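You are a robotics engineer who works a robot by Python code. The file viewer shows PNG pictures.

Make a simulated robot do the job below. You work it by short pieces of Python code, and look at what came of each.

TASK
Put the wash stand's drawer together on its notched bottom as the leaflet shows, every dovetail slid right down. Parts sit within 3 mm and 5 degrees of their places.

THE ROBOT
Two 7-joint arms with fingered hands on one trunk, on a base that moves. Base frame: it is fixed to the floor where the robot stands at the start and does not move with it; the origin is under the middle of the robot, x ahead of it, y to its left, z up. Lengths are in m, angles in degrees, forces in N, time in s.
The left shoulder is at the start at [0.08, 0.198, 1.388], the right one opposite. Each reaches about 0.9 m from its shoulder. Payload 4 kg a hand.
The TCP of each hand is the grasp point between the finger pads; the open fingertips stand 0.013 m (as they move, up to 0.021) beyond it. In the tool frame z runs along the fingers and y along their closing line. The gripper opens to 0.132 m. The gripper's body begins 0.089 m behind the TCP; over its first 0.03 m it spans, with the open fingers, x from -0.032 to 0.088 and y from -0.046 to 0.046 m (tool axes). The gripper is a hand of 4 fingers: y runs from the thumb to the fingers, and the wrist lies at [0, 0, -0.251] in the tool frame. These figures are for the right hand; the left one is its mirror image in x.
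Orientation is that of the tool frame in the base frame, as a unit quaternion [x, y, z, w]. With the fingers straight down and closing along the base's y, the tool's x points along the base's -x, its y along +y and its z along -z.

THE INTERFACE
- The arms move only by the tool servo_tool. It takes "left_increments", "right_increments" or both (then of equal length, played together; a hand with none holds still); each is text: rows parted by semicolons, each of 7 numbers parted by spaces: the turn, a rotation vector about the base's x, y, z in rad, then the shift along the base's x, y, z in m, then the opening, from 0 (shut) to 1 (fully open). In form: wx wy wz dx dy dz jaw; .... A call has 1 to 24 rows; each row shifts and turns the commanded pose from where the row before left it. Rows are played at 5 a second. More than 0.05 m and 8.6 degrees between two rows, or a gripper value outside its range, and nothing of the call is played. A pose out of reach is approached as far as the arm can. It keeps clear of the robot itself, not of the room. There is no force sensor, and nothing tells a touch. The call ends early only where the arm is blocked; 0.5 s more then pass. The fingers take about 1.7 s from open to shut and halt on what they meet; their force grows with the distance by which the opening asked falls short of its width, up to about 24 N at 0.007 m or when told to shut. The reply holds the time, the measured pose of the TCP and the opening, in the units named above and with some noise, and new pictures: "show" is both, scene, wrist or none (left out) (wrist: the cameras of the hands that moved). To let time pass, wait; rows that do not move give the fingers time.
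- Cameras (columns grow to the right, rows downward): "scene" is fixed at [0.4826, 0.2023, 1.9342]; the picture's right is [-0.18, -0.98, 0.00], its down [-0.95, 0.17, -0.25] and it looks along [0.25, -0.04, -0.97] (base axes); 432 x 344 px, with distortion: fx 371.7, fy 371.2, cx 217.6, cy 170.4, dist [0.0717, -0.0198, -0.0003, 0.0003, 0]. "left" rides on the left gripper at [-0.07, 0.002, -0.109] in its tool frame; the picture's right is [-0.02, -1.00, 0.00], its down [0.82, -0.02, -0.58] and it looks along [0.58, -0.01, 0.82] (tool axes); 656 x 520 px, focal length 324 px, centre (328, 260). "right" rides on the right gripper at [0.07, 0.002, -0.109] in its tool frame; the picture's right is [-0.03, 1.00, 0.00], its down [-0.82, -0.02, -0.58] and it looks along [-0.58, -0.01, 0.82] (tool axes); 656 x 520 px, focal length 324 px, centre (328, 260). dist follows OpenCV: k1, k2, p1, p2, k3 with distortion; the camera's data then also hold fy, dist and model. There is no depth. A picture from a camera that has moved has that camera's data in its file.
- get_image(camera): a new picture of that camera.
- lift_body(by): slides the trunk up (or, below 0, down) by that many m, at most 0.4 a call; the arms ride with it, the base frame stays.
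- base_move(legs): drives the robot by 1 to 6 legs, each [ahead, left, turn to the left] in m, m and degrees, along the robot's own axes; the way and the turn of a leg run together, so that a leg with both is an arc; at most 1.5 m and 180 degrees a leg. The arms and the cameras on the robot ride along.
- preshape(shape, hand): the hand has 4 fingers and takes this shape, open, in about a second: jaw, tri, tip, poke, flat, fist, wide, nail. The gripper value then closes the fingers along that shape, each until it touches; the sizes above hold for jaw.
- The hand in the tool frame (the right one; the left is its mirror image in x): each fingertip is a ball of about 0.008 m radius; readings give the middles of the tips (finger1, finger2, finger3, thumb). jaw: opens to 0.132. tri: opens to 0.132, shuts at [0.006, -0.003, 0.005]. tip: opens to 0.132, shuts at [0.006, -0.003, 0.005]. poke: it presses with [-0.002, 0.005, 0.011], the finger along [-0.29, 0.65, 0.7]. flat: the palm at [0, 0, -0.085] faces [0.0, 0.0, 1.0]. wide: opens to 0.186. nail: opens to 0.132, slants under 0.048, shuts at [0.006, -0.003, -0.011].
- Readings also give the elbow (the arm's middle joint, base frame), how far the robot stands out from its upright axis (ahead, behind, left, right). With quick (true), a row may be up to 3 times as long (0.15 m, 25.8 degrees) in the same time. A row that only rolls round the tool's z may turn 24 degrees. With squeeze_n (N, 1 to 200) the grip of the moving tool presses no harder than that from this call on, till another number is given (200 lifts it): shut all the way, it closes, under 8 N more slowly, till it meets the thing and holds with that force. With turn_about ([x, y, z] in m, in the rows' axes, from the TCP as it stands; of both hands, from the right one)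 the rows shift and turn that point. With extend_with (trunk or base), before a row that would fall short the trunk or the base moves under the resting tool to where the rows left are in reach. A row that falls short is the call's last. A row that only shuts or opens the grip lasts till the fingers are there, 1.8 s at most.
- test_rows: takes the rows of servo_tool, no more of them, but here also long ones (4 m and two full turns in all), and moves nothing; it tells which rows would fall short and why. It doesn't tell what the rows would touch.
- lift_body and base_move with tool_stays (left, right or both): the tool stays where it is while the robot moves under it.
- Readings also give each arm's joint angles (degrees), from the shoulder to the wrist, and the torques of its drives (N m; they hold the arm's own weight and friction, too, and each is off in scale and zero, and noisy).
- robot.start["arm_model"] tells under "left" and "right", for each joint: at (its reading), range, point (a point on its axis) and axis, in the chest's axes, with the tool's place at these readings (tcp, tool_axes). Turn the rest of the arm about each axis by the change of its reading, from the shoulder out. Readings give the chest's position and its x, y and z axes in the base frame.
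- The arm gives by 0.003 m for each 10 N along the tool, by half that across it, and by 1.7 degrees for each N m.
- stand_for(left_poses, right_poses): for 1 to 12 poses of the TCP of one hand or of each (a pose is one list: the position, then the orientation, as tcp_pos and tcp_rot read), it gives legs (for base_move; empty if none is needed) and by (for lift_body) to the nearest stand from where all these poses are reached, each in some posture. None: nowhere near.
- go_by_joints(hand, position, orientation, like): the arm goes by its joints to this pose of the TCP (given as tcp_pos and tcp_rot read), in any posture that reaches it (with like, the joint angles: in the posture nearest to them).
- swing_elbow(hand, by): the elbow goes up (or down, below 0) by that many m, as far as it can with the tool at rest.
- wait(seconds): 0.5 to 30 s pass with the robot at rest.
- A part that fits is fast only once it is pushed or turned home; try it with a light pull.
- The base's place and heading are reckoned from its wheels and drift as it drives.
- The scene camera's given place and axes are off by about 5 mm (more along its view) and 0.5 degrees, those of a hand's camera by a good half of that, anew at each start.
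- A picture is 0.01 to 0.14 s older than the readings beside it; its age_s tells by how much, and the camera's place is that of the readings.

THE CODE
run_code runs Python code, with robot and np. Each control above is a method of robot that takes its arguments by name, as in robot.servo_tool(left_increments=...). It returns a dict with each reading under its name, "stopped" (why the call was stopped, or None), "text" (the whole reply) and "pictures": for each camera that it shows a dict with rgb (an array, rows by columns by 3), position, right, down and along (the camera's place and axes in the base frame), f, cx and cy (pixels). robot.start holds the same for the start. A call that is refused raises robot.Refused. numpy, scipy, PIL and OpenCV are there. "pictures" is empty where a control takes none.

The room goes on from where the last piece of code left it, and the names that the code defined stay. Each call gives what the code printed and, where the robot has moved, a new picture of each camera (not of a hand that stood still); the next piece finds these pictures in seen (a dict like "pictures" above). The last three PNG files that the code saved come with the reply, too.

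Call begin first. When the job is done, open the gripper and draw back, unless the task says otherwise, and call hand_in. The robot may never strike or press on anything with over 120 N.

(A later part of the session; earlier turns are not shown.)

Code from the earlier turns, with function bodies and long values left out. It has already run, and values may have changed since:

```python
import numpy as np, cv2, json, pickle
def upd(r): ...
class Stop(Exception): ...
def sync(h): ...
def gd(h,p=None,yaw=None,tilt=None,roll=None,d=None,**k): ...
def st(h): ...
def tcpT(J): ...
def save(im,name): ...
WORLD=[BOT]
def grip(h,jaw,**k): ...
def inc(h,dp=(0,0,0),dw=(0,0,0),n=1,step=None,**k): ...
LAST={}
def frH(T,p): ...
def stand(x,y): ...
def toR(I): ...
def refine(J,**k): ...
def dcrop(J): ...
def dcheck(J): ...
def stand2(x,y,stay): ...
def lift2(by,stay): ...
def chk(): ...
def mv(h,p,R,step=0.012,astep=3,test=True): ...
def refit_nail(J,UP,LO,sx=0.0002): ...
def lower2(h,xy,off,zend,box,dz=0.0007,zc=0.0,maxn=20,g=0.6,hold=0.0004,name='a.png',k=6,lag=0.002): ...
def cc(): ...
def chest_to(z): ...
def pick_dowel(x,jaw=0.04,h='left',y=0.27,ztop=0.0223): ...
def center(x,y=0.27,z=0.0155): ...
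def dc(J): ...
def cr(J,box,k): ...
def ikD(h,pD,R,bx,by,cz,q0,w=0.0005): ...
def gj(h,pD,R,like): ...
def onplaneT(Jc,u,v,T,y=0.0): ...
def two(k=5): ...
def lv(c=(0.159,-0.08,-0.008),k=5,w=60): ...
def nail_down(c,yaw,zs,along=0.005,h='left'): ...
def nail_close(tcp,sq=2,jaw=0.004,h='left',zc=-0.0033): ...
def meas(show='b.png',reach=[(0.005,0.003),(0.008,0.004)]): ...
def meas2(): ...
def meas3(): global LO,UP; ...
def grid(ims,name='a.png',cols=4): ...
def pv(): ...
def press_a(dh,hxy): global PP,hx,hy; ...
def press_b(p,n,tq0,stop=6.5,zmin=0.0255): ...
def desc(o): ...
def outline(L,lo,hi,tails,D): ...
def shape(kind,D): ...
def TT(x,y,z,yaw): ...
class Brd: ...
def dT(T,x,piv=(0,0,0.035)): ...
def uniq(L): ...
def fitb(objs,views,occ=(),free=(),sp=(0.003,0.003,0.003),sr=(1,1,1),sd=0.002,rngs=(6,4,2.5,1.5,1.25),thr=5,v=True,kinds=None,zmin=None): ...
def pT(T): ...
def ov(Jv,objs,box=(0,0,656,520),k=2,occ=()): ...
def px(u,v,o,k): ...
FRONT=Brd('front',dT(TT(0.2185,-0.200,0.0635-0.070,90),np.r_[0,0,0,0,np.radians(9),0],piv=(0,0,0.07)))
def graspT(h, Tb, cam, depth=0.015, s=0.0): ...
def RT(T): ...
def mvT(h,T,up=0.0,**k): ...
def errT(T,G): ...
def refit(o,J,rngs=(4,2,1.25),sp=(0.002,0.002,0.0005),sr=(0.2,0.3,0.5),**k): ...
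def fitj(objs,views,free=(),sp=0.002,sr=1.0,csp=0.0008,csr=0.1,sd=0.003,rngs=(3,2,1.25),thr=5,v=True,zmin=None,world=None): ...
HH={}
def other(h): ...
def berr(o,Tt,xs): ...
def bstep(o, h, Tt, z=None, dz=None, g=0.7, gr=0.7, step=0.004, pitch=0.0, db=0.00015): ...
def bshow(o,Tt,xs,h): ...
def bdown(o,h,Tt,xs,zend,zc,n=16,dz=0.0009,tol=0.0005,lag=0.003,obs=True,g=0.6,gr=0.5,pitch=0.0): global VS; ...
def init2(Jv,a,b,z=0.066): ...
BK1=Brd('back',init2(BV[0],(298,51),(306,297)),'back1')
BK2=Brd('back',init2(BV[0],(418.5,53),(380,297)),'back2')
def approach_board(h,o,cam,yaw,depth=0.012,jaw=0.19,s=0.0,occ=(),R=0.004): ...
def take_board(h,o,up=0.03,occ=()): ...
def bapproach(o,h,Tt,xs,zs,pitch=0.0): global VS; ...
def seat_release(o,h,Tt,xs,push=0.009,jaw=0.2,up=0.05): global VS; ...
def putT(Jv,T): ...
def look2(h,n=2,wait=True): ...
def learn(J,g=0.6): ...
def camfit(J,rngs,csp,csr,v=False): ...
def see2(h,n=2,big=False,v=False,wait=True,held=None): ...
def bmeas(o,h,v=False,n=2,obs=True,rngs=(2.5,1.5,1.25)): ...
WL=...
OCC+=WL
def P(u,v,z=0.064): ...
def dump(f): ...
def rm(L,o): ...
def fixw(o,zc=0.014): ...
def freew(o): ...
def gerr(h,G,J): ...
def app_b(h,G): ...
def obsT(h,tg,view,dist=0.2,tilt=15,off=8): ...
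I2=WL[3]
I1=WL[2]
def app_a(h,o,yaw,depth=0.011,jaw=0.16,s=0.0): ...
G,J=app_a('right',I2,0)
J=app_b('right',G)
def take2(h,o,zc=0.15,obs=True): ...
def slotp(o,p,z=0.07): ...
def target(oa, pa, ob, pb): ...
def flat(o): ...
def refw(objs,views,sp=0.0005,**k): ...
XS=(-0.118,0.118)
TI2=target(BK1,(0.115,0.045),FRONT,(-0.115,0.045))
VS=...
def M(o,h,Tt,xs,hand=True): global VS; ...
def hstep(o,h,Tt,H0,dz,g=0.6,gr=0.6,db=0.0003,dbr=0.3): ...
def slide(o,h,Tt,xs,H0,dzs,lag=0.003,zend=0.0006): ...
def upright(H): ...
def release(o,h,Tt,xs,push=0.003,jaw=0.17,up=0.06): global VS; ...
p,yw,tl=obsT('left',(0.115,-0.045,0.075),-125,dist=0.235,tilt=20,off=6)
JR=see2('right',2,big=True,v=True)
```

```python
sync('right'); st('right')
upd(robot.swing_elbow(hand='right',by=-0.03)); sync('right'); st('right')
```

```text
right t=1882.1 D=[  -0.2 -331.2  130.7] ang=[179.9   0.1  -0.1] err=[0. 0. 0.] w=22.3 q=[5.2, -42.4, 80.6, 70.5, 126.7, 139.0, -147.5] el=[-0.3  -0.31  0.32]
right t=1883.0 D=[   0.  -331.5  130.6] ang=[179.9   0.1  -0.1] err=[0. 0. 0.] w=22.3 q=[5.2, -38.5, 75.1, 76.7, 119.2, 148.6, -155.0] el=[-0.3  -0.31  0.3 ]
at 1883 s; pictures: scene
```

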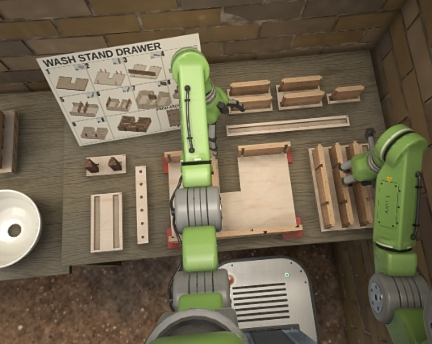

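```python
upd(robot.swing_elbow(hand='right',by=0.02)); sync('right')
stand(-0.458,-0.115); sync('left'); sync('right'); st('right')
gd('right',(0.0,-0.33,0.13),yaw=180,tilt=0,roll=0,step=0.02); st('right')
JL=see2('left',2,big=True,v=True); JR=see2('right',2,big=True,v=True)
G,J=app_a('right',I1,180)
J=app_b('right',G)
save(ov(J,WL[:3],k=2),'a.png')
```

```text
base at [-0.4552 -0.1154] [0.2216, 0.0598, -4.8] None
right t=1885.6 D=[ -54.  -337.   129.6] ang=[179.8   0.5  -0.2] err=[0. 0. 0.] w=22.3 q=[5.2, -40.7, 78.2, 73.2, 123.7, 143.0, -150.5] el=[-0.35 -0.32  0.31]
right t=1886.7 D=[   3.5 -328.5  129. ] ang=[180.   -0.1  -0.1] err=[ 3.5  1.5 -1. ] w=22.3 q=[3.3, -26.4, 74.6, 62.0, 124.1, 142.4, -148.2] el=[-0.3  -0.32  0.31]
  cam left 1350 1274 0.16 [ 0.   -0.    0.01] [ 0. -0.  0.]
  cam right 379 360 0.17 [-0.  0. -0.] [ 0. -0. -0.]
  cam right 345 326 0.13 [0.3  0.29 0.48] [ 0.09 -0.03  0.01]
  cam right 327 309 0.13 [0.14 0.46 0.02] [-0.   -0.04 -0.16]
  grasp err [  0.2   1.6 -39.8] [-0.19  0.08 -0.04]
right t=1891.1 D=[   1.1 -372.8   97.2] ang=[181.    0.1   0.1] err=[ 5.9  2.5 -0.6] w=22.3 q=[10.3, -26.1, 71.0, 59.8, 132.0, 131.7, -148.5] el=[-0.3  -0.32  0.31]
  cam right 305 286 0.16 [-0.51  0.26  0.08] [-0.02 -0.07  0.04]
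  grasp err [  0.2   0.9 -24.3] [ 0.31 -0.01 -0.06]
  cam right 289 263 0.16 [ 0.73 -0.58 -0.18] [0.05 0.02 0.11]
  grasp err [  0.6  -0.3 -11.6] [-0.22 -0.03 -0.05]
  cam right 259 235 0.19 [ 0.13 -0.08  0.22] [ 0.03  0.02 -0.01]
  grasp err [-0.1  0.2  0.8] [ 0.23 -0.17 -0.  ]
right t=1895.3 D=[  -0.3 -371.2   57.1] ang=[181.1  -0.2  -0.4] err=[ 4.5  4.2 -0.7] w=22.3 q=[9.7, -23.5, 63.6, 59.7, 136.3, 124.0, -143.2] el=[-0.3  -0.32  0.29]
at 1895 s; pictures: scene, right, left, a.png
```

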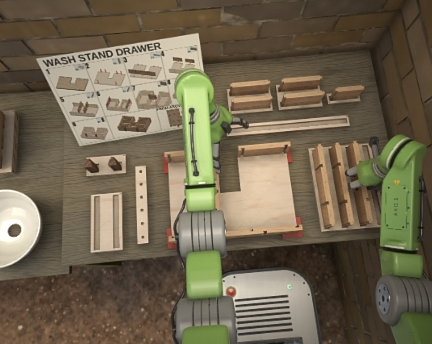

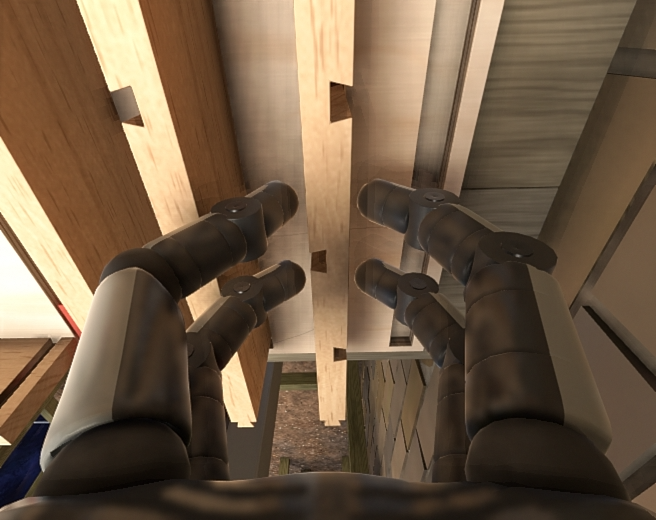

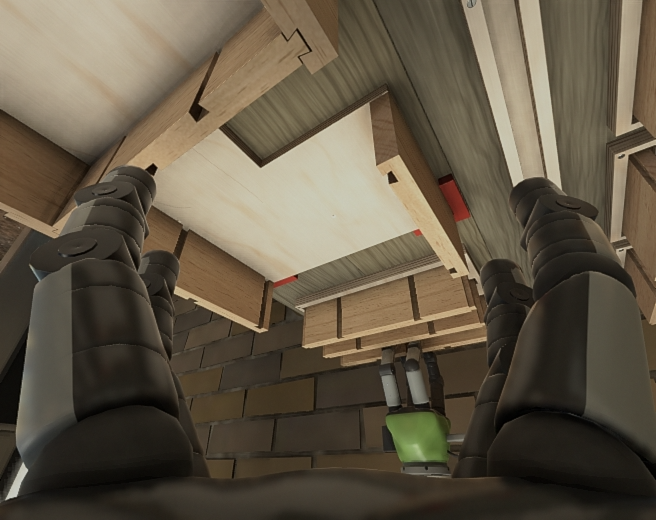

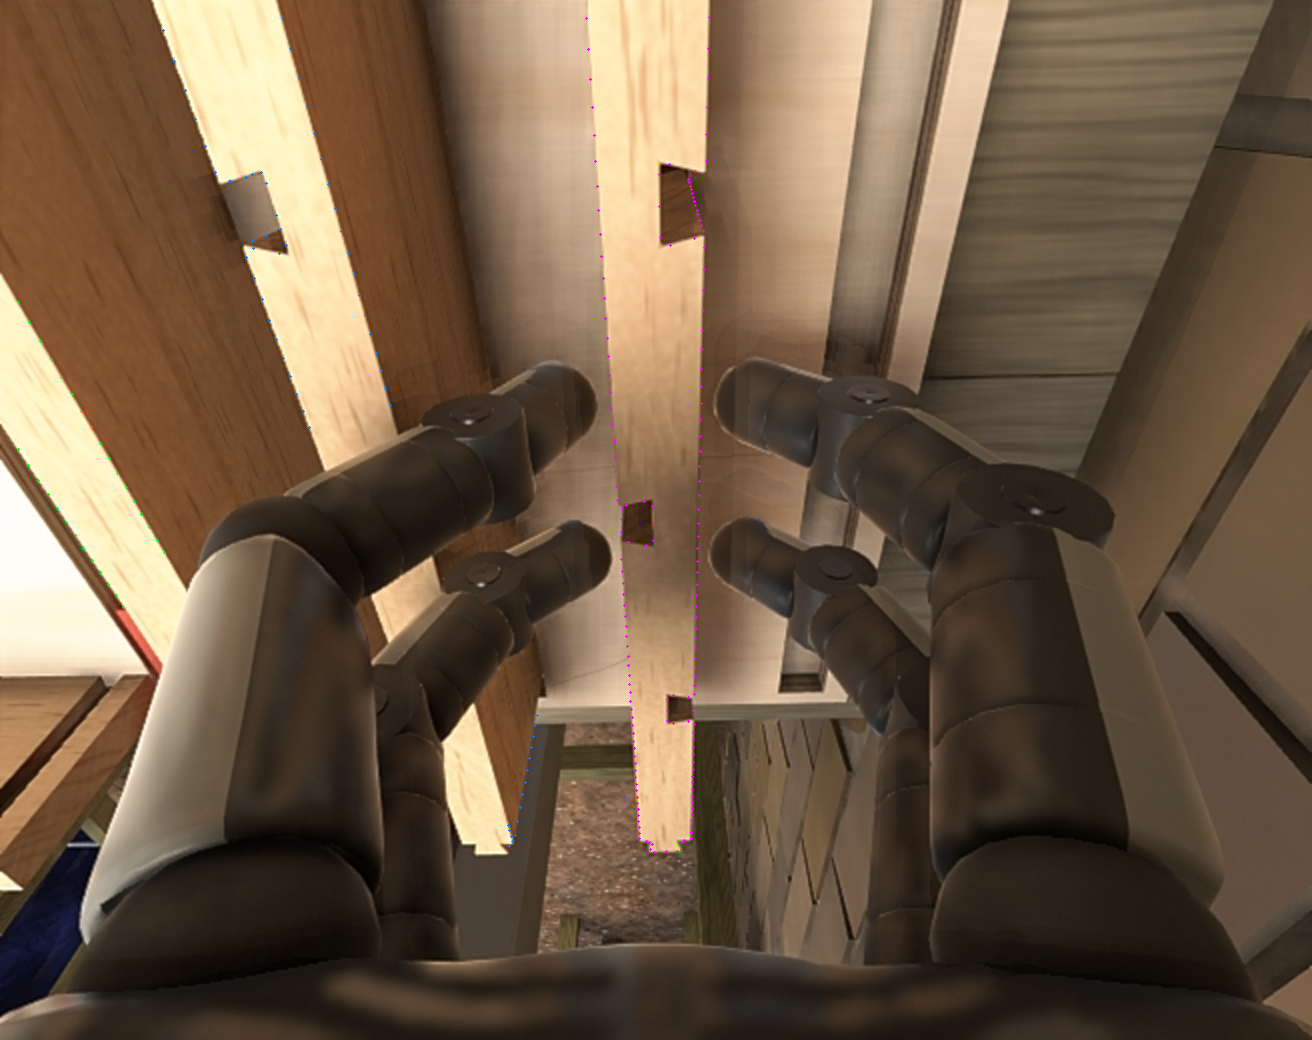

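```python
VS=take2('right',I1,0.152)
sync('right'); gd('right',(-0.05,-0.2,0.153),step=0.02)
stand(-0.40,0.0); sync('left'); sync('right')
p,yw,tl=obsT('left',(0.115,-0.045,0.075),-125,dist=0.235,tilt=20,off=6)
gd('right',(0.0,-0.045,0.153),yaw=180,tilt=0,roll=0,step=0.02); st('right')
gd('left',p,yaw=yw,tilt=tl,step=0.02); st('left')
JR=see2('right',2,big=True,v=True,held=I1); JL=see2('left',2,big=True,v=True)
fitj([I1],[JR,JL],rngs=(5,3,2,1.25),sp=0.002,sr=0.7)
HH['right']=np.linalg.inv(tcpT(JR))@I1.T
refw([BK1,BK2,FRONT,I2],[JR,JL])
TI1=target(FRONT,(-0.115,-0.045),BK2,(0.115,-0.045)); print(pT(TI1))
save(ov(JL,[I1,BK1,BK2,FRONT],k=2),'a.png')
```

```text
held p=[  -4.96 -376.15   -5.7 ] yaw=-0.35 pitch=0.13 roll=-0.58
right t=1897.9 D=[   1.9 -370.5   56.7] ang=[181.1  -0.2  -0.4] err=[ 6.7  4.9 -1.1] w=12.3 q=[9.7, -23.5, 63.6, 59.7, 136.4, 124.0, -143.1] el=[-0.3  -0.32  0.29]
lifted p=[  -5.63 -373.73   90.94] yaw=-0.37 pitch=0.07 roll=0.26
[[ 1.      0.0071 -0.0022  0.0001]
 [ 0.0072 -0.9999  0.012  -0.0012]
 [-0.0021 -0.012  -0.9999  0.0621]
 [ 0.      0.      0.      1.    ]]
right t=1901.4 D=[   0.6 -369.8  152.9] ang=[181.1  -0.2  -0.4] err=[5.1 6.1 0.9] w=12.3 q=[9.6, -28.8, 82.3, 56.7, 123.8, 142.5, -155.6] el=[-0.3  -0.32  0.33]
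base at [-0.4049  0.0053] [0.2838, 0.1748, -4.8] None
right t=1906.7 D=[ -0.3 -46.4 153.4] ang=[179.9  -0.1   0.2] err=[-0.3 -1.4  0.4] w=12.2 q=[-24.2, -32.8, 78.4, 67.3, 119.4, 148.6, -125.5] el=[-0.27 -0.17  0.32]
left t=1908.4 D=[159.9  12.5 150.1] ang=[-305.    19.8   -0.1] err=[ 0.2 -2.9  0.3] w=132.0 q=[-13.2, 25.8, 35.7, 41.6, 75.0, -142.0, -141.5] el=[-0.09  0.15  0.35]
  cam right 408 402 0.10 [ 0. -0. -0.] [ 0.  0. -0.]
  cam left 856 790 0.13 [-0.01 -0.    0.  ] [ 0. -0.  0.]
  fit n=1623 inl=1526 med=0.14 [(0, 0, 140), (0, -1, 408), (1, 0, 220), (1, -1, 855)] cam [[-0.0, -0.1, 0.1], [-0.0, 0.0, -0.1]]
   inner1 p=[ -1.63 -50.24  90.82] yaw=-1.46 pitch=0.17 roll=0.59 sd [0.09 0.08 0.09] [0.09 0.05 0.03]
  fit n=1310 inl=1239 med=0.12 [(0, 2, 55), (0, 3, 158), (0, -1, 232), (1, 0, 61), (1, 1, 176), (1, 2, 42), (1, 3, 131), (1, -1, 455)] cam [[0.1, 0.3, 0.0], [0.1, 0.1, 0.3]]
   back1 p=[121.91 108.89  -0.  ] yaw=-90.08 pitch=0.00 roll=-0.00 sd [0.19 0.13 0.01] [0.   0.   0.13]
   back2 p=[ 122.53 -109.29   -0.  ] yaw=-90.00 pitch=-0.00 roll=0.00 sd [0.11 0.17 0.01] [0.   0.   0.06]
   front p=[-123.01    0.41    0.  ] yaw=90.07 pitch=-0.00 roll=0.00 sd [0.16 0.24 0.01] [0.   0.   0.06]
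   inner2 p=[-0.65 45.42 -0.  ] yaw=179.94 pitch=0.00 roll=-0.00 sd [0.12 0.09 0.01] [0.   0.   0.05]
slots [-115.45  -44.73   70.  ] [115.03 -45.74  70.  ] gap 230.49
p=[ -0.21 -45.24   0.  ] yaw=-0.25 pitch=0.00 roll=0.00
at 1909 s; pictures: scene, right, left, a.png
```

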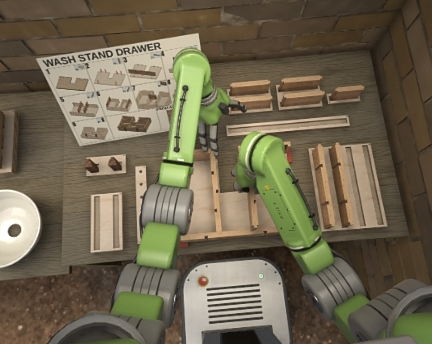

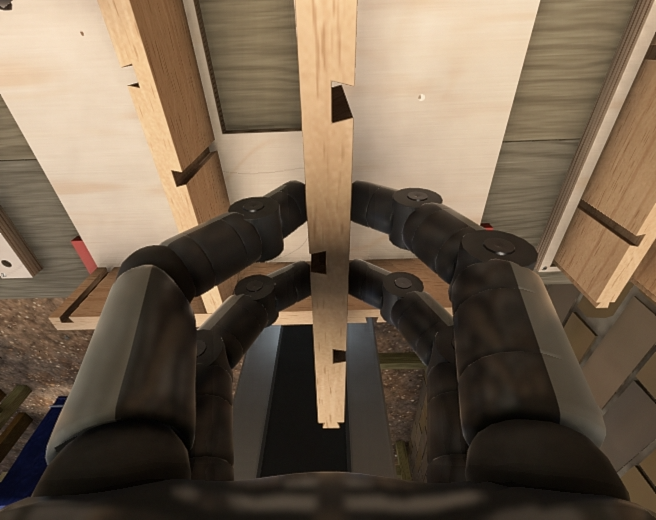

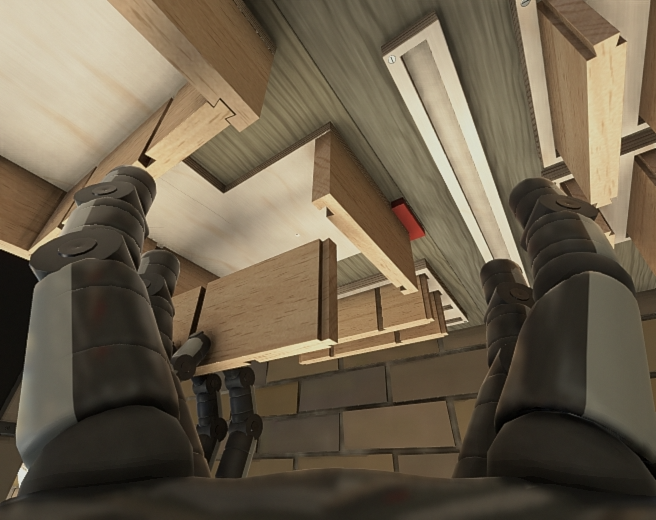

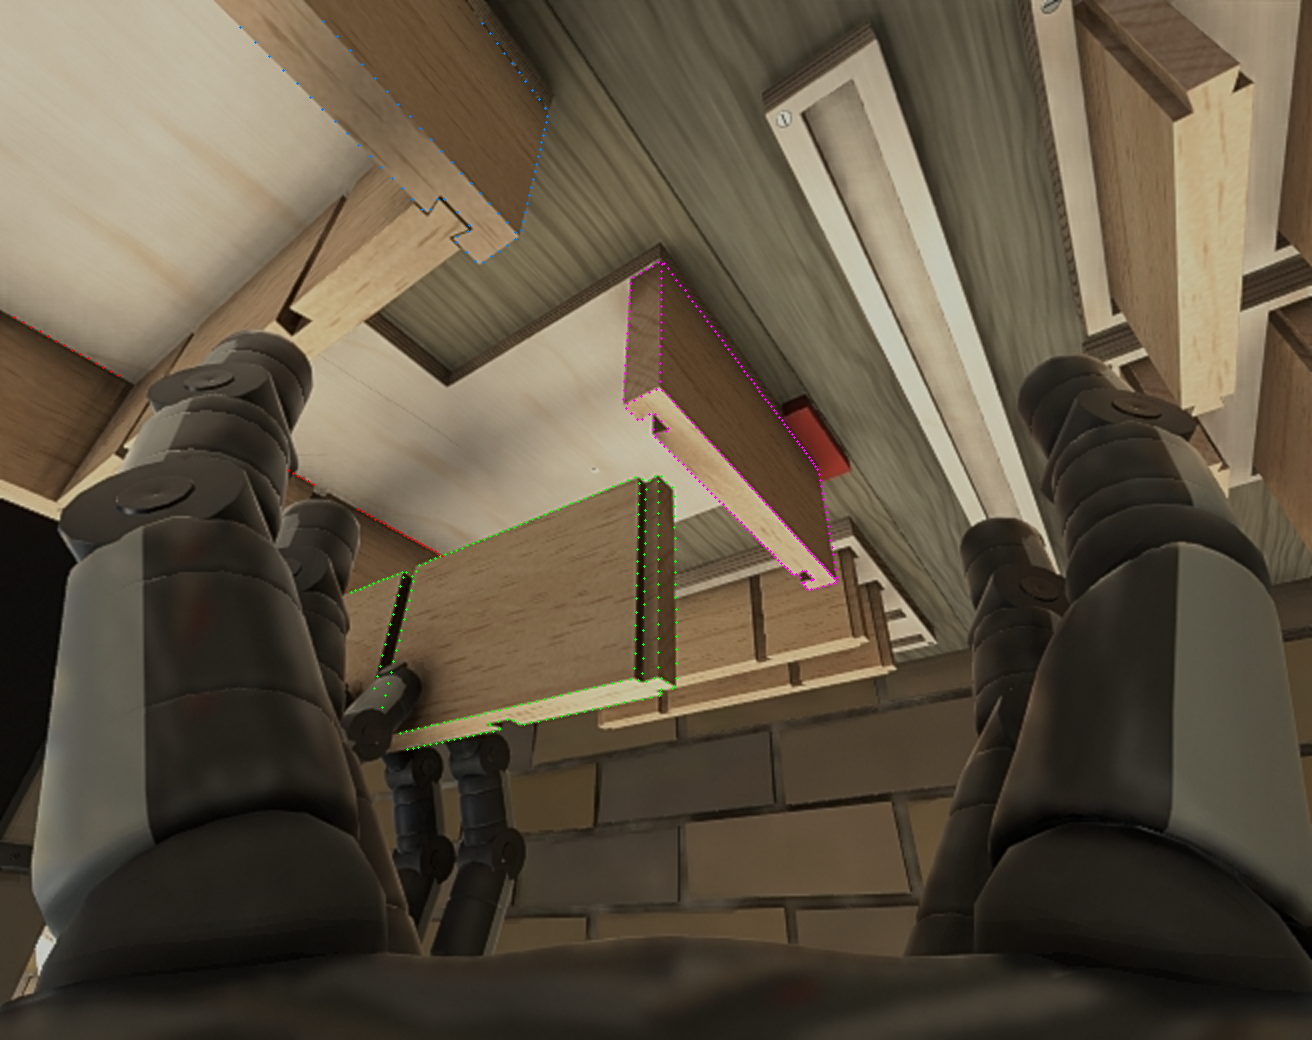

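```python
def enter(o,h,Tt,xs,k,H0,first,ba=0.0003,bl=0.0,n=25,zc=0.070,pre=0.002,zin=0.0015):
    u=Tt[:3,0]; v=Tt[:3,1]; sg=np.sign(xs[k]); L=xs[k]-xs[1-k]
    E,ro=berr(o,Tt,xs); stuck=0
    pat=[(0,0),(0,-0.0004),(0,0.0004),(-0.0004,0),(-0.0004,-0.0005),(-0.0004,0.0005),(0.0004,0),(0.0004,-0.0005),(0.0004,0.0005)]; ip=0
    for i in range(n):
        z=E[k,2]
        if z<zc-zin: print('  end',k,'in'); return E
        ea=E[k]@u-sg*(ba+pat[ip][0]); el=E[k]@v-bl-pat[ip][1]
        zu=frH(tcpT(LAST[h])@H0,np.array([xs[k],0,0]))[2]-Tt[2,3]
        touch=z<zc+0.0005
        if not touch:
            da=-0.6*ea if abs(ea)>0.00025 else 0; dl=-0.6*el if abs(el)>0.00025 else 0
            dz=-min(0.0015,max(0.0007,(z-zc)*0.5))
        else:
            da=-np.clip(ea,-0.0004,0.0004) if abs(ea)>0.0002 else 0
            dl=-np.sign(el)*np.clip(abs(el),0.0003,0.0005) if abs(el)>0.00012 else 0
            dz=-0.0007 if zu>zc-pre else (0.0004 if zu<zc-pre-0.0015 else 0)
            if da==0 and dl==0 and dz==0: ip=(ip+1)%len(pat); print('   next offset',pat[ip]); continue
        if first:
            eo=E[1-k]@v-E[k]@v
            w=0.5*eo/L if abs(eo)>0.0011 else 0
            inc(h,da*u+(dl-w*xs[k])*v+np.array([0,0,dz]),(0,0,w))
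        else:
            inc(h,da*u+dl/2*v+np.array([0,0,dz]),(0,0,dl/L))
        E,ro=M(o,h,Tt,xs)
        if not first and E[1-k,2]>zc-0.0005: print('  other end came out'); return None
        if first and E[1-k,2]<zc+0.0004 and E[k,2]>zc-zin: print('  other end touches first'); return None
    print('  not in'); return None
TI1=TT(-0.00021,-0.0453,0,-0.2)
VS=bmeas(I1,'right')
bapproach(I1,'right',TI1,XS,(0.084,0.078,0.076),pitch=1.0)
H0=HH['right'].copy()
E=enter(I1,'right',TI1,XS,1,H0,True,ba=0.0004)
```

```text
[[-1.36, -2.26, 91.31], [-1.43, -7.44, 90.69]] roll 0.55 [ 7.8 17.   6. ]
   [[0.27, -0.22, 86.02], [0.24, -0.25, 82.47]] roll 0.06 [ 8.3 17.   6.3]
   [[0.48, 0.02, 79.29], [0.45, -0.05, 75.74]] roll 0.12 [ 8.1 16.9  6. ]
   [[0.88, 1.0, 78.12], [0.85, 0.91, 74.55]] roll 0.14 [ 7.7 16.8  5.8]
   [[0.93, -0.02, 77.05], [0.9, -0.11, 73.45]] roll 0.12 [ 8.  16.8  6.2] hand lean(x,y) [0.84 0.3 ]
   [[1.05, -0.06, 75.26], [1.02, -0.14, 71.69]] roll 0.15 [ 8. 17.  6.] hand lean(x,y) [0.83 0.3 ]
   [[0.36, -0.07, 74.2], [0.34, -0.14, 70.67]] roll 0.15 [ 7.4 17.   5.9] hand lean(x,y) [0.83 0.3 ]
   [[0.31, 0.25, 73.82], [0.28, 0.18, 69.95]] roll 0.17 [ 8. 17.  6.] hand lean(x,y) [0.84 0.3 ]
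   [[0.21, 0.26, 73.24], [0.18, 0.2, 69.37]] roll 0.18 [ 8.2 17.   6.5] hand lean(x,y) [0.85 0.3 ]
   [[0.28, 0.23, 72.15], [0.25, -0.11, 68.31]] roll 0.10 [ 8.  17.4  6.1] hand lean(x,y) [0.83 0.31]
  end 1 in
at 1920 s; pictures: scene, right
```

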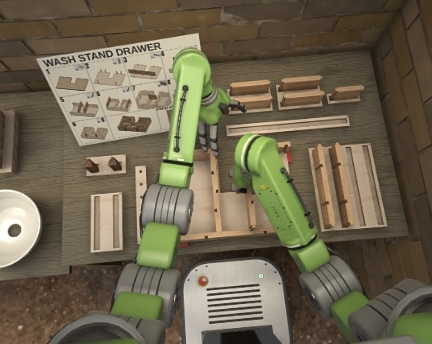

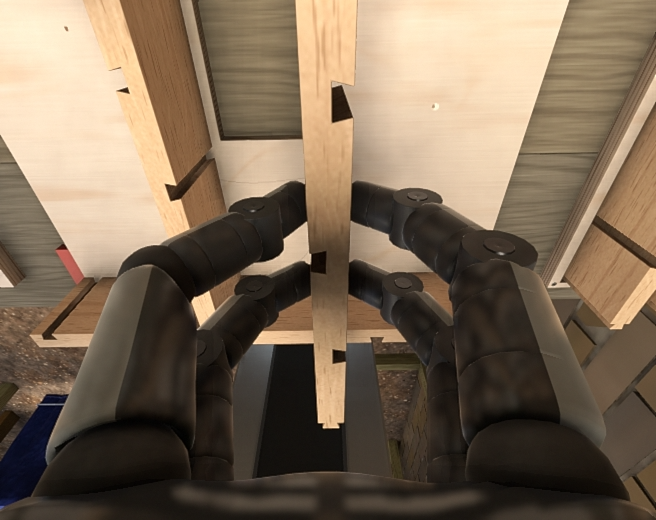

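```python
E=enter(I1,'right',TI1,XS,0,H0,False,ba=0.0003,n=16)
```

```text
[[-0.46, -0.94, 72.11], [-0.49, -0.28, 68.24]] roll 0.32 [ 8.  16.9  6.2] hand lean(x,y) [0.86 0.28]
   [[-0.25, 0.22, 70.92], [-0.28, -0.24, 67.27]] roll 0.06 [ 8.1 17.   6.2] hand lean(x,y) [0.84 0.31]
   [[-0.09, 0.17, 69.73], [-0.12, -0.21, 66.29]] roll 0.09 [ 8. 17.  6.] hand lean(x,y) [0.82 0.31]
   [[-0.76, -0.4, 68.68], [-0.78, -0.27, 65.63]] roll 0.43 [ 7.9 16.5  6. ] hand lean(x,y) [0.8  0.26]
   [[-0.75, -0.38, 68.69], [-0.77, -0.27, 65.61]] roll 0.46 [ 8.  16.3  5.9] hand lean(x,y) [0.8  0.26]
   [[-0.5, -0.26, 67.86], [-0.53, -0.22, 64.64]] roll 0.42 [ 7.8 16.4  6. ] hand lean(x,y) [0.83 0.28]
  end 0 in
at 1926 s; pictures: scene, right
```

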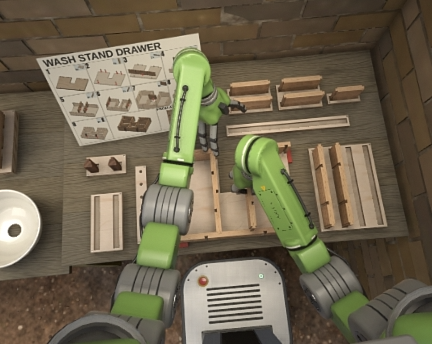

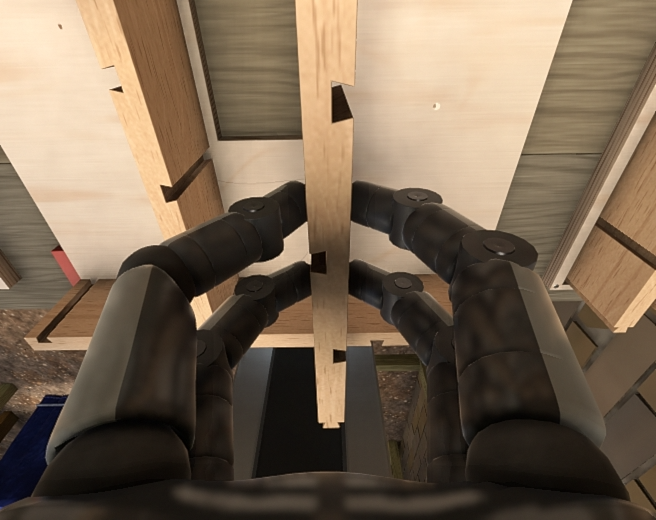

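```python
H0=upright(HH['right'])
E=slide(I1,'right',TI1,XS,H0,[0.002,0.003,0.004,0.005,0.005,0.006,0.006,0.006,0.006,0.006,0.005,0.005,0.004,0.003,0.002,0.002])
```

```text
[[-0.16, -0.15, 66.35], [-0.18, -0.2, 63.31]] roll 0.36 [ 7.3 16.6  6.2] hand lean(x,y) [0.8  0.28]
   [[-0.08, 0.05, 61.02], [-0.08, -0.05, 61.1]] roll -0.08 [ 8.  16.8  6.2] hand lean(x,y) [0.01 0.38]
   [[-0.4, 0.1, 57.69], [-0.4, 0.17, 56.34]] roll -0.30 [ 7.  15.9  5.8] hand lean(x,y) [0.01 0.35]
   [[-0.32, 0.1, 52.98], [-0.32, 0.19, 52.27]] roll -0.22 [ 7.6 16.5  6.1] hand lean(x,y) [-0.01  0.34]
   [[-0.08, 0.08, 48.04], [-0.08, 0.29, 46.65]] roll 0.01 [ 8.  17.3  6.4] hand lean(x,y) [ 0.   -0.12]
   [[-0.02, 0.13, 42.68], [-0.03, 0.38, 40.96]] roll -0.07 [ 7.8 16.5  6.3] hand lean(x,y) [ 0.03 -0.1 ]
   [[-0.3, 0.06, 35.31], [-0.3, 0.41, 34.97]] roll 0.05 [ 7.6 16.   6. ] hand lean(x,y) [-0.02 -0.1 ]
   [[-0.4, 0.1, 28.1], [-0.4, 0.49, 27.72]] roll 0.07 [ 7.5 16.2  6.1] hand lean(x,y) [-0.02 -0.11]
   [[-0.28, 0.14, 22.34], [-0.28, 0.53, 21.98]] roll 0.06 [ 7.6 15.9  6.4] hand lean(x,y) [-0.03 -0.11]
   [[-0.38, 0.1, 17.75], [-0.39, 0.54, 16.9]] roll 0.02 [ 7.8 16.1  6.2] hand lean(x,y) [-0.01 -0.11]
   [[-0.3, 0.09, 11.79], [-0.3, 0.52, 11.11]] roll 0.03 [ 8.  16.5  6.4] hand lean(x,y) [ 0.04 -0.1 ]
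   [[-0.53, 0.25, 6.77], [-0.53, 0.65, 6.68]] roll 0.14 [ 7.5 15.6  6.1] hand lean(x,y) [-0.05 -0.12]
   [[-0.42, 0.17, 2.79], [-0.42, 0.63, 3.13]] roll 0.10 [ 7.6 16.2  5.8] hand lean(x,y) [-0.06 -0.12]
   [[-0.43, 0.07, -0.07], [-0.43, 0.62, 0.09]] roll 0.03 [ 7.4 15.5  6.1] hand lean(x,y) [-0.  -0.1]
at 1943 s; pictures: scene, right
```

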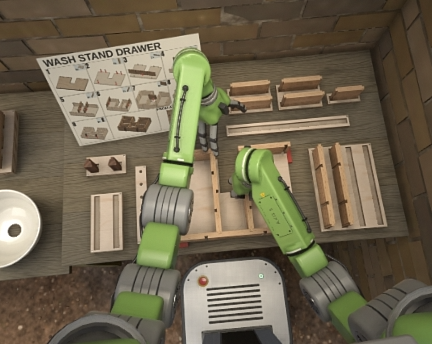

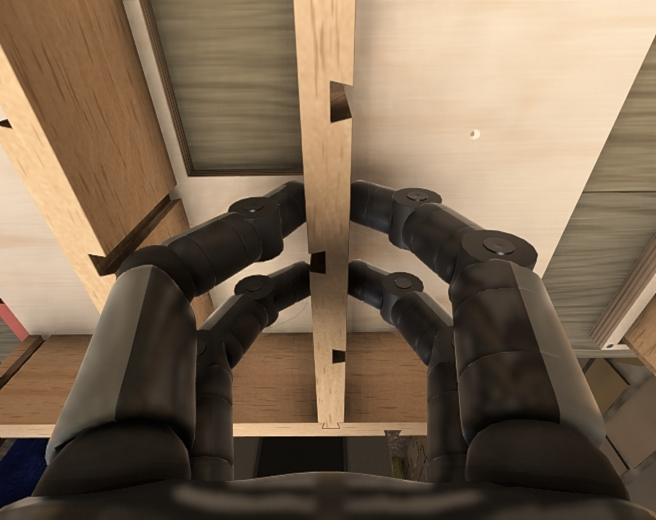

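```python
release(I1,'right',TI1,XS)
refw([BK1,BK2,FRONT,I2,I1],VS)
S2=WL[1]; S1=WL[0]
sync('left'); sync('right')
gd('right',(0.02,-0.1,0.135),yaw=180,tilt=0,roll=0)
stand(-0.45,-0.11); sync('left'); sync('right'); st('left')
gd('right',(0.0,-0.30,0.125),yaw=180,tilt=0,roll=0,step=0.02); st('right')
JL=see2('left',2,big=True,v=True); JR=see2('right',2,big=True,v=True)
G,J=app_a('right',S2,180)
J=app_b('right',G)
save(ov(J,WL[:2],k=2),'a.png')
```

```text
[[-0.54, 0.08, -0.11], [-0.54, 0.61, -0.13]] roll -0.12 [ 6.2 12.9  4.8] hand lean(x,y) [-0.13 -0.14]
  fit n=1798 inl=1624 med=0.14 [(0, 0, 161), (0, -1, 358), (1, 0, 210), (1, -1, 1069)] cam [[0.0, 0.2, -0.1], [-0.1, 0.1, -0.1]]
   inner1 p=[ -0.58 -44.94  -0.04] yaw=-0.03 pitch=-0.11 roll=-0.25 sd [0.11 0.06 0.12] [0.08 0.07 0.03]
[[-0.37, 0.02, -0.27], [-0.37, 0.71, 0.19]]
  fit n=1865 inl=1692 med=0.14 [(0, 2, 102), (0, 3, 144), (0, 4, 164), (0, -1, 133), (1, 0, 59), (1, 1, 195), (1, 2, 102), (1, 3, 137), (1, 4, 209), (1, -1, 620)] cam [[-0.1, -0.0, 0.0], [-0.0, 0.1, 0.1]]
   back1 p=[121.89 108.91  -0.  ] yaw=-90.11 pitch=0.00 roll=-0.00 sd [0.18 0.13 0.01] [0.   0.   0.13]
   back2 p=[ 122.31 -108.64    0.  ] yaw=-89.62 pitch=-0.00 roll=0.00 sd [0.1  0.17 0.01] [0.   0.   0.06]
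   front p=[-123.12    0.35    0.  ] yaw=90.08 pitch=-0.00 roll=0.00 sd [0.12 0.15 0.01] [0.   0.   0.05]
   inner2 p=[-0.75 45.46 -0.  ] yaw=179.96 pitch=0.00 roll=-0.00 sd [0.12 0.08 0.01] [0.   0.   0.04]
   inner1 p=[ -0.78 -44.71   0.  ] yaw=-0.04 pitch=-0.00 roll=-0.00 sd [0.11 0.07 0.01] [0.   0.   0.04]
base at [-0.446  -0.1114] [0.2312, 0.0628, -5.1] None
left t=1951.7 D=[ 114.7 -102.2  149.4] ang=[-304.9   19.9   -0. ] err=[0. 0. 0.] w=132.0 q=[-13.2, 26.1, 35.4, 41.6, 74.9, -141.8, -141.8] el=[-0.13  0.04  0.35]
right t=1953.1 D=[  -0.  -299.4  124.9] ang=[179.8  -0.1  -0.1] err=[-0.   0.6 -0.1] w=22.9 q=[-0.7, -29.7, 74.8, 63.6, 126.3, 139.6, -142.0] el=[-0.3  -0.31  0.32]
  cam left 972 876 0.16 [0.01 0.02 0.04] [ 0.01 -0.    0.  ]
  cam right 333 303 0.19 [-0.  0.  0.] [-0. -0. -0.]
  cam right 273 255 0.16 [ 0.59 -0.17  0.41] [ 0.09  0.09 -0.03]
  cam right 258 242 0.17 [ 0.21 -0.48  0.82] [ 0.01 -0.01 -0.05]
  grasp err [ -1.7  -0.7 -40.5] [-0.19 -0.2  -0.02]
right t=1956.9 D=[   0.4 -318.8   98.7] ang=[180.8  -0.2  -0. ] err=[5.2 4.5 0.8] w=22.9 q=[2.4, -28.5, 70.1, 64.0, 130.1, 134.0, -142.1] el=[-0.3  -0.31  0.3 ]
  cam right 254 238 0.17 [-0.07  0.04  0.26] [ 0.    0.03 -0.07]
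  grasp err [ -0.1   1.  -23. ] [-0.16  0.2  -0.01]
  cam right 254 223 0.20 [ 0.06  0.02 -0.26] [-0.04  0.11  0.07]
  grasp err [  0.5  -0.6 -13.7] [ 0.34  0.13 -0.02]
  cam right 231 207 0.21 [-0.47 -0.31  0.16] [-0.01 -0.03  0.  ]
  grasp err [-0.1  1.3  0.4] [-0.18  0.09 -0.09]
right t=1961.6 D=[  -0.  -320.3   57.9] ang=[181.    0.1  -0.2] err=[ 4.8  3.2 -0. ] w=22.9 q=[2.7, -26.5, 62.5, 64.9, 135.6, 125.5, -137.0] el=[-0.31 -0.31  0.29]
at 1962 s; pictures: scene, right, left, a.png
```

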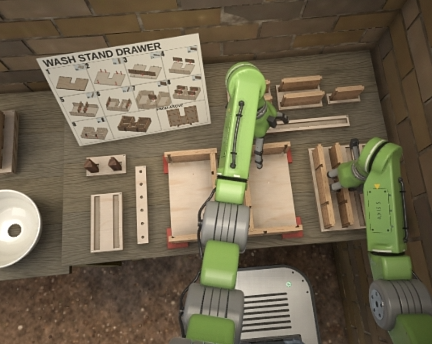

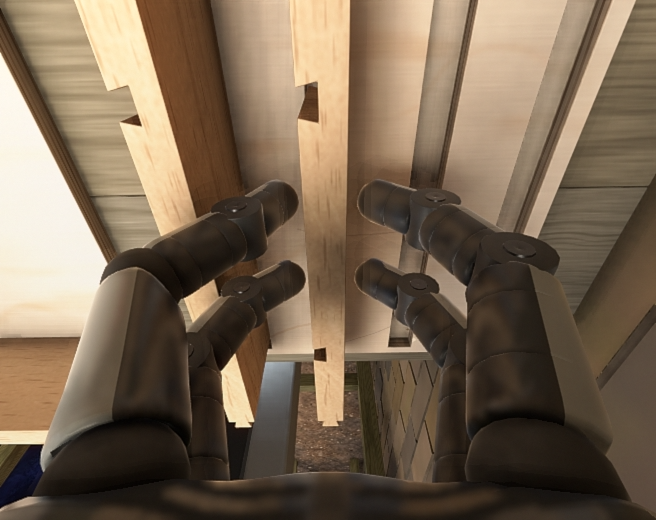

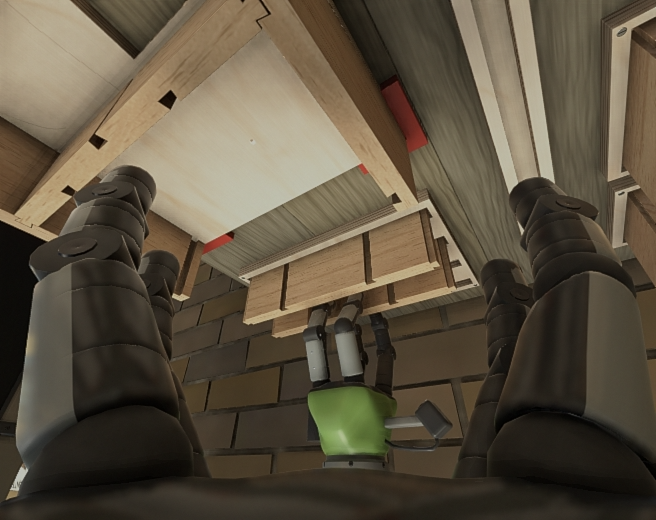

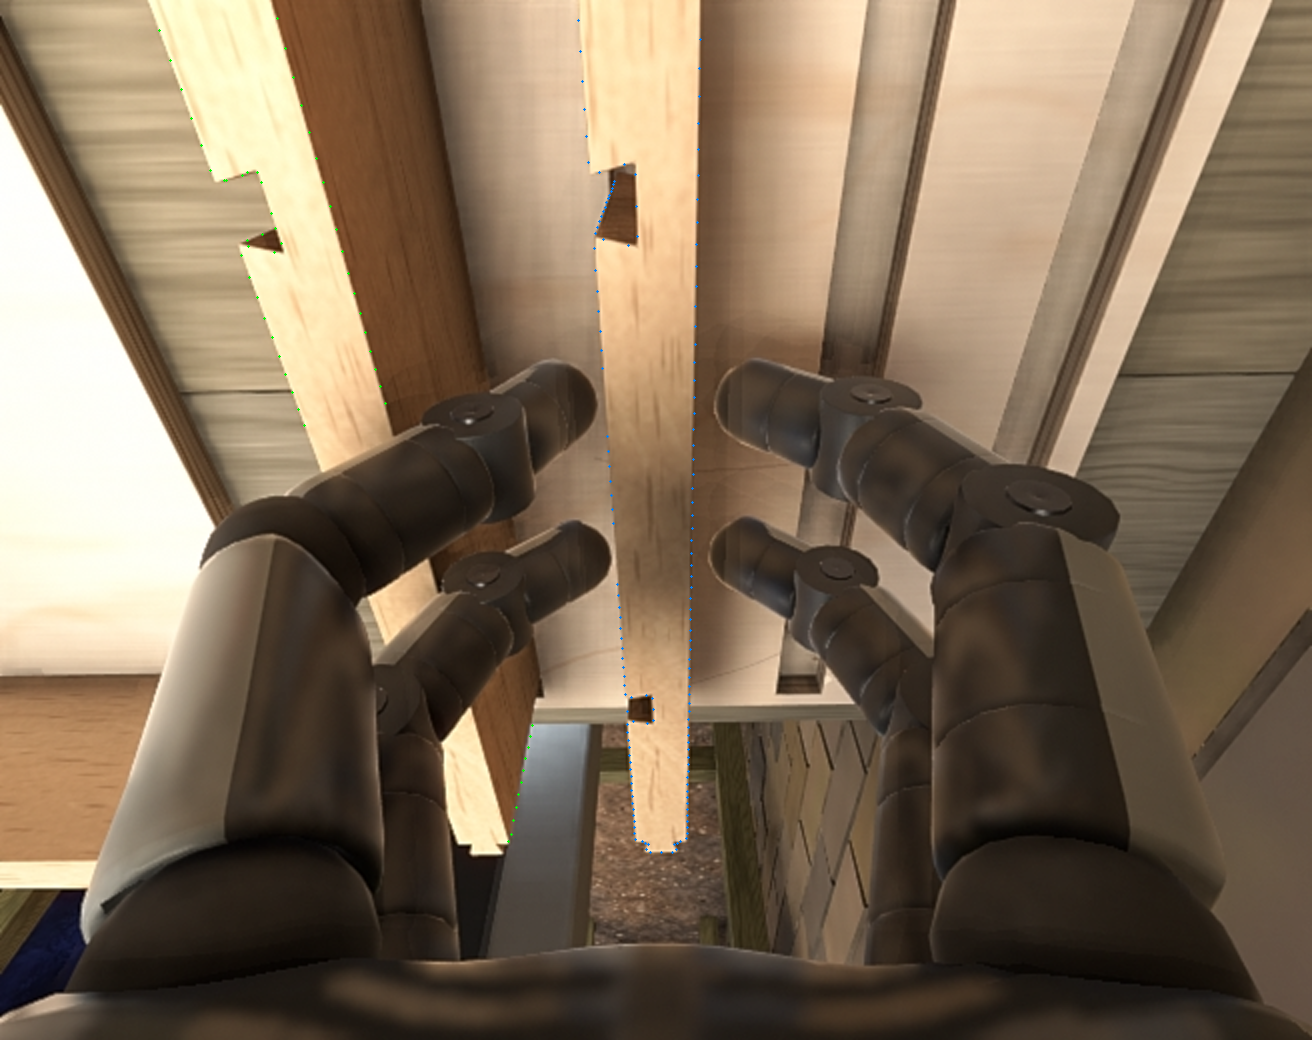

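```python
inc('right',(0,0.0008,0))
VS=take2('right',S2,0.152)
sync('right'); gd('right',(-0.03,-0.2,0.153),step=0.02)
stand(-0.41,-0.105); sync('left'); sync('right')
p,yw,tl=obsT('left',(0.115,-0.172,0.075),-125,dist=0.235,tilt=20,off=6)
gd('right',(0.0,-0.17,0.153),yaw=180,tilt=0,roll=0,step=0.02); st('right')
gd('left',p,yaw=yw,tilt=tl,step=0.02); st('left')
JR=see2('right',2,big=True,v=True,held=S2); JL=see2('left',2,big=True,v=True)
fitj([S2],[JR,JL],rngs=(5,3,2,1.25),sp=0.002,sr=0.7)
HH['right']=np.linalg.inv(tcpT(JR))@S2.T
refw([BK2,FRONT,I1],[JR,JL])
TS2=target(FRONT,(-0.115,-0.172),BK2,(0.115,-0.172)); print(pT(TS2))
save(ov(JL,[S2,I1,BK2,FRONT],k=2),'a.png')
```

```text
held p=[  -6.1  -325.17   -5.25] yaw=-0.38 pitch=0.36 roll=-0.10
right t=1965.3 D=[  -2.1 -319.8   57.4] ang=[181.    0.1  -0.1] err=[ 2.7  3.  -0.5] w=10.4 q=[2.6, -26.8, 62.6, 65.1, 135.7, 125.5, -137.0] el=[-0.31 -0.31  0.29]
lifted p=[  -5.63 -324.66   88.38] yaw=-0.48 pitch=0.30 roll=-0.55
[[ 0.9999  0.0116  0.0076 -0.0007]
 [ 0.0116 -0.9999 -0.0013  0.0005]
 [ 0.0076  0.0014 -1.      0.064 ]
 [ 0.      0.      0.      1.    ]]
right t=1969.0 D=[  -1.6 -320.8  150.9] ang=[181.    0.   -0.2] err=[ 3.9  3.7 -1.1] w=10.5 q=[2.5, -32.3, 81.3, 62.0, 122.9, 143.9, -149.6] el=[-0.3  -0.31  0.33]
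base at [-0.4128 -0.1097] [0.2644, 0.0612, -5.0] None
right t=1974.0 D=[  -3.1 -168.8  153.7] ang=[180.2  -0.    0.2] err=[-3.1  1.2  0.7] w=10.5 q=[-21.6, -32.7, 78.3, 67.5, 119.4, 148.6, -128.3] el=[-0.28 -0.28  0.32]
left t=1975.3 D=[ 157.7 -109.1  152.5] ang=[-305.   20.   -0.] err=[-2.   2.5  2.7] w=132.0 q=[-14.4, 29.1, 33.1, 40.3, 73.5, -139.8, -142.3] el=[-0.09  0.03  0.36]
  cam right 495 450 0.20 [ 0.01  0.   -0.  ] [-0.  0.  0.]
  cam left 474 416 0.16 [-0.01 -0.   -0.02] [-0.  0. -0.]
  fit n=1340 inl=1208 med=0.18 [(0, 0, 135), (0, -1, 491), (1, 0, 240), (1, -1, 474)] cam [[-0.0, -0.1, -0.0], [-0.1, 0.1, -0.1]]
   side2 p=[  -5.45 -173.84   91.  ] yaw=-1.43 pitch=0.55 roll=0.05 sd [0.1  0.08 0.1 ] [0.08 0.05 0.03]
  fit n=1006 inl=898 med=0.16 [(0, 1, 53), (0, 2, 171), (0, -1, 279), (1, 0, 142), (1, 1, 21), (1, 2, 195), (1, -1, 145)] cam [[0.1, 0.2, 0.1], [0.0, -0.1, 0.1]]
   back2 p=[ 122.22 -108.46    0.  ] yaw=-89.61 pitch=-0.00 roll=0.00 sd [0.1  0.14 0.01] [0.   0.   0.06]
   front p=[-123.2    0.3    0. ] yaw=89.89 pitch=0.00 roll=0.00 sd [0.14 0.26 0.01] [0.   0.   0.07]
   inner1 p=[ -0.62 -44.68   0.  ] yaw=-0.10 pitch=0.00 roll=0.00 sd [0.07 0.08 0.01] [0.   0.   0.04]
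slots [-116.02 -171.96   70.  ] [ 115.16 -172.06   70.  ] gap 231.18
p=[  -0.43 -172.01    0.  ] yaw=-0.03 pitch=0.00 roll=0.00
at 1976 s; pictures: scene, right, left, a.png
```

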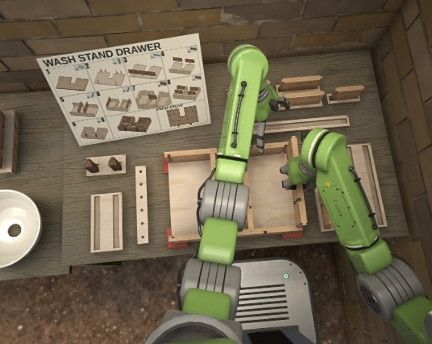

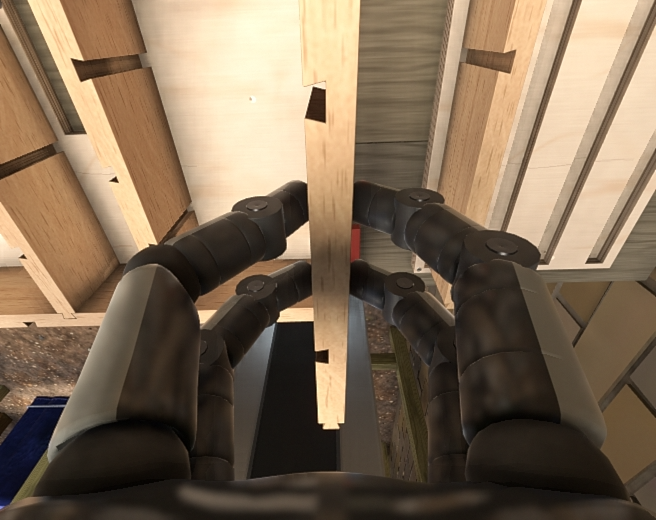

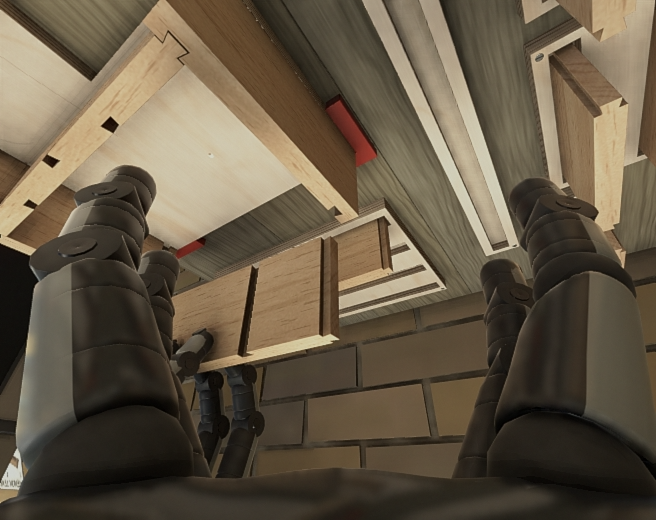

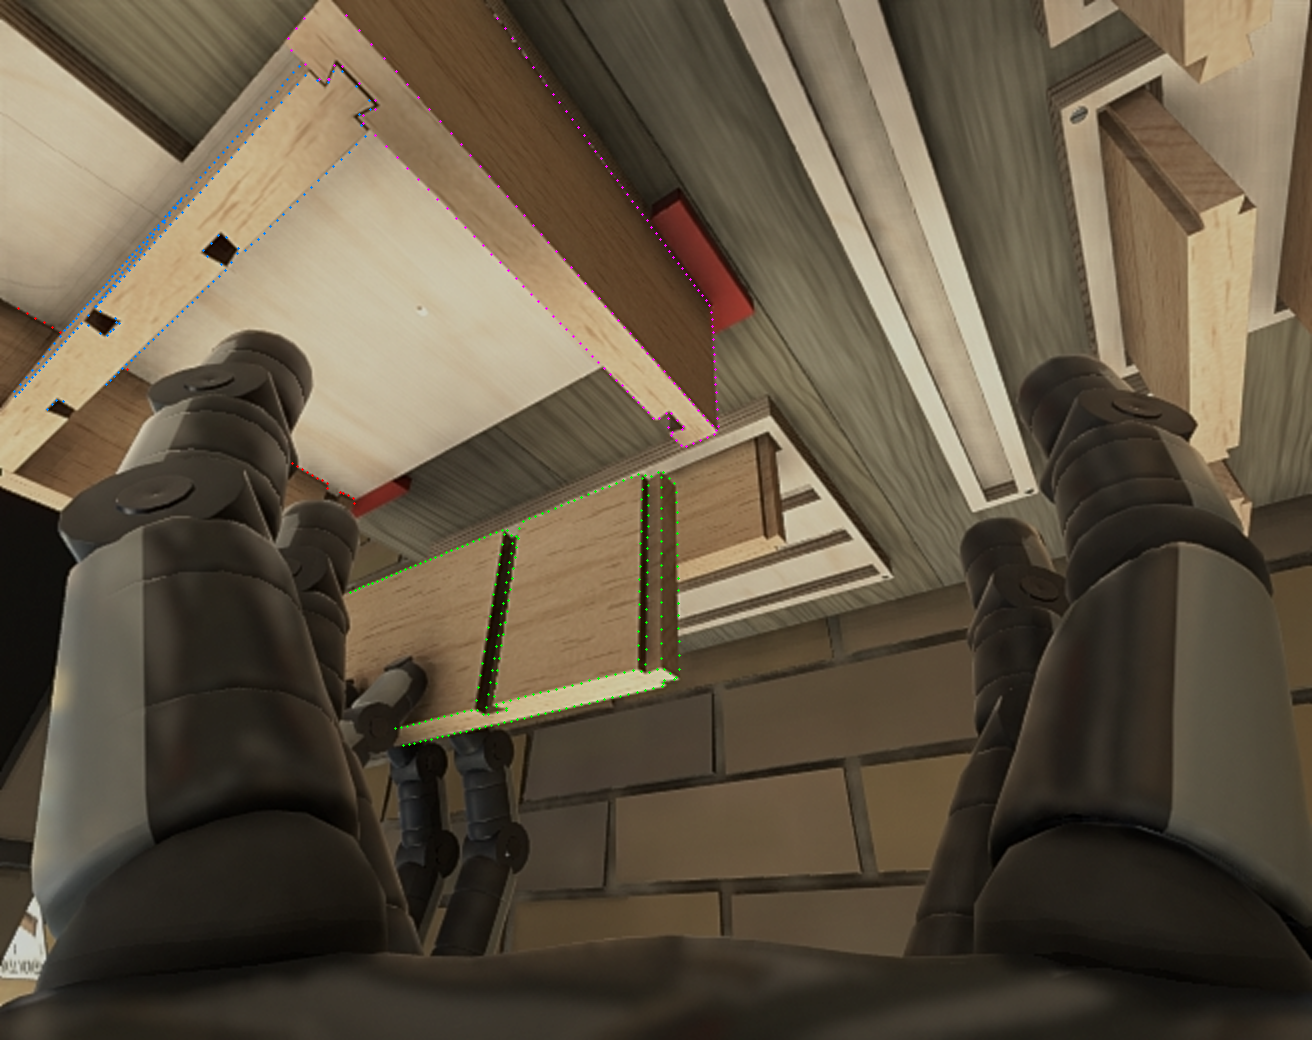

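```python
FRONT.T=TT(-0.1231,0.00033,0,90.04)
TS2=target(FRONT,(-0.115,-0.172),BK2,(0.115,-0.172)); print(pT(TS2))
VS=bmeas(S2,'right')
bapproach(S2,'right',TS2,XS,(0.084,0.078,0.076),pitch=1.0)
H0=HH['right'].copy()
E=enter(S2,'right',TS2,XS,1,H0,True,ba=0.00055)
if E is not None: E=enter(S2,'right',TS2,XS,0,H0,False,ba=0.0004,n=16)
```

```text
slots [-115.48 -171.91   70.  ] [ 115.16 -172.06   70.  ] gap 230.64
p=[  -0.16 -171.99    0.  ] yaw=-0.04 pitch=0.00 roll=0.00
   [[-5.2, 1.1, 92.08], [-5.28, -4.72, 89.91]] roll 0.05 [ 7.4 17.   6. ]
   [[-0.39, -0.87, 85.76], [-0.41, -1.41, 83.14]] roll 0.00 [ 8.2 16.8  6.2]
   [[-0.11, 0.49, 79.33], [-0.12, -0.22, 77.06]] roll -0.08 [ 7.6 16.8  6.4]
   [[-0.86, -0.68, 78.61], [-0.91, 0.6, 73.95]] roll -0.04 [ 8.2 16.7  6. ]
   [[0.13, 0.02, 76.92], [0.07, -0.75, 71.95]] roll -0.04 [ 8.2 17.   6.2] hand lean(x,y) [ 1.06 -0.13]
   [[0.61, 0.71, 75.53], [0.57, 0.06, 71.2]] roll -0.28 [ 8.  16.6  6. ] hand lean(x,y) [ 1.06 -0.14]
   [[0.59, 0.71, 75.48], [0.55, 0.06, 71.14]] roll -0.29 [ 8.2 17.   5.9] hand lean(x,y) [ 1.07 -0.14]
   [[0.72, 0.47, 74.54], [0.67, 0.03, 70.03]] roll -0.31 [ 8.1 16.5  6.4] hand lean(x,y) [ 1.07 -0.13]
   [[0.86, 0.4, 73.35], [0.82, -0.06, 68.99]] roll -0.27 [ 7.9 16.9  6.2] hand lean(x,y) [ 1.05 -0.15]
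   [[0.86, 0.38, 73.36], [0.82, -0.1, 68.95]] roll -0.27 [ 8.2 16.9  6.5] hand lean(x,y) [ 1.06 -0.13]
   [[0.19, 0.34, 72.15], [0.15, -0.45, 68.02]] roll -0.39 [ 8.1 16.5  6.2] hand lean(x,y) [ 1.05 -0.11]
  end 1 in
   [[-0.11, 0.24, 70.56], [-0.13, -0.5, 67.69]] roll -0.37 [ 7.6 16.5  5.9] hand lean(x,y) [ 0.94 -0.12]
   [[-0.21, 0.02, 70.04], [-0.24, -0.52, 65.94]] roll -0.37 [ 7.5 17.1  5.9] hand lean(x,y) [ 1.03 -0.14]
   [[-0.21, 0.04, 70.12], [-0.25, -0.51, 65.9]] roll -0.37 [ 7.8 16.7  6.1] hand lean(x,y) [ 1.04 -0.13]
   [[-0.06, -0.41, 68.77], [-0.09, -0.46, 65.28]] roll -0.40 [ 8.  16.7  6.1] hand lean(x,y) [ 0.99 -0.12]
   [[-0.16, -0.4, 67.28], [-0.17, -0.51, 64.96]] roll -0.40 [ 7.6 16.2  5.7] hand lean(x,y) [ 0.92 -0.13]
  end 0 in
at 1994 s; pictures: scene, right
```

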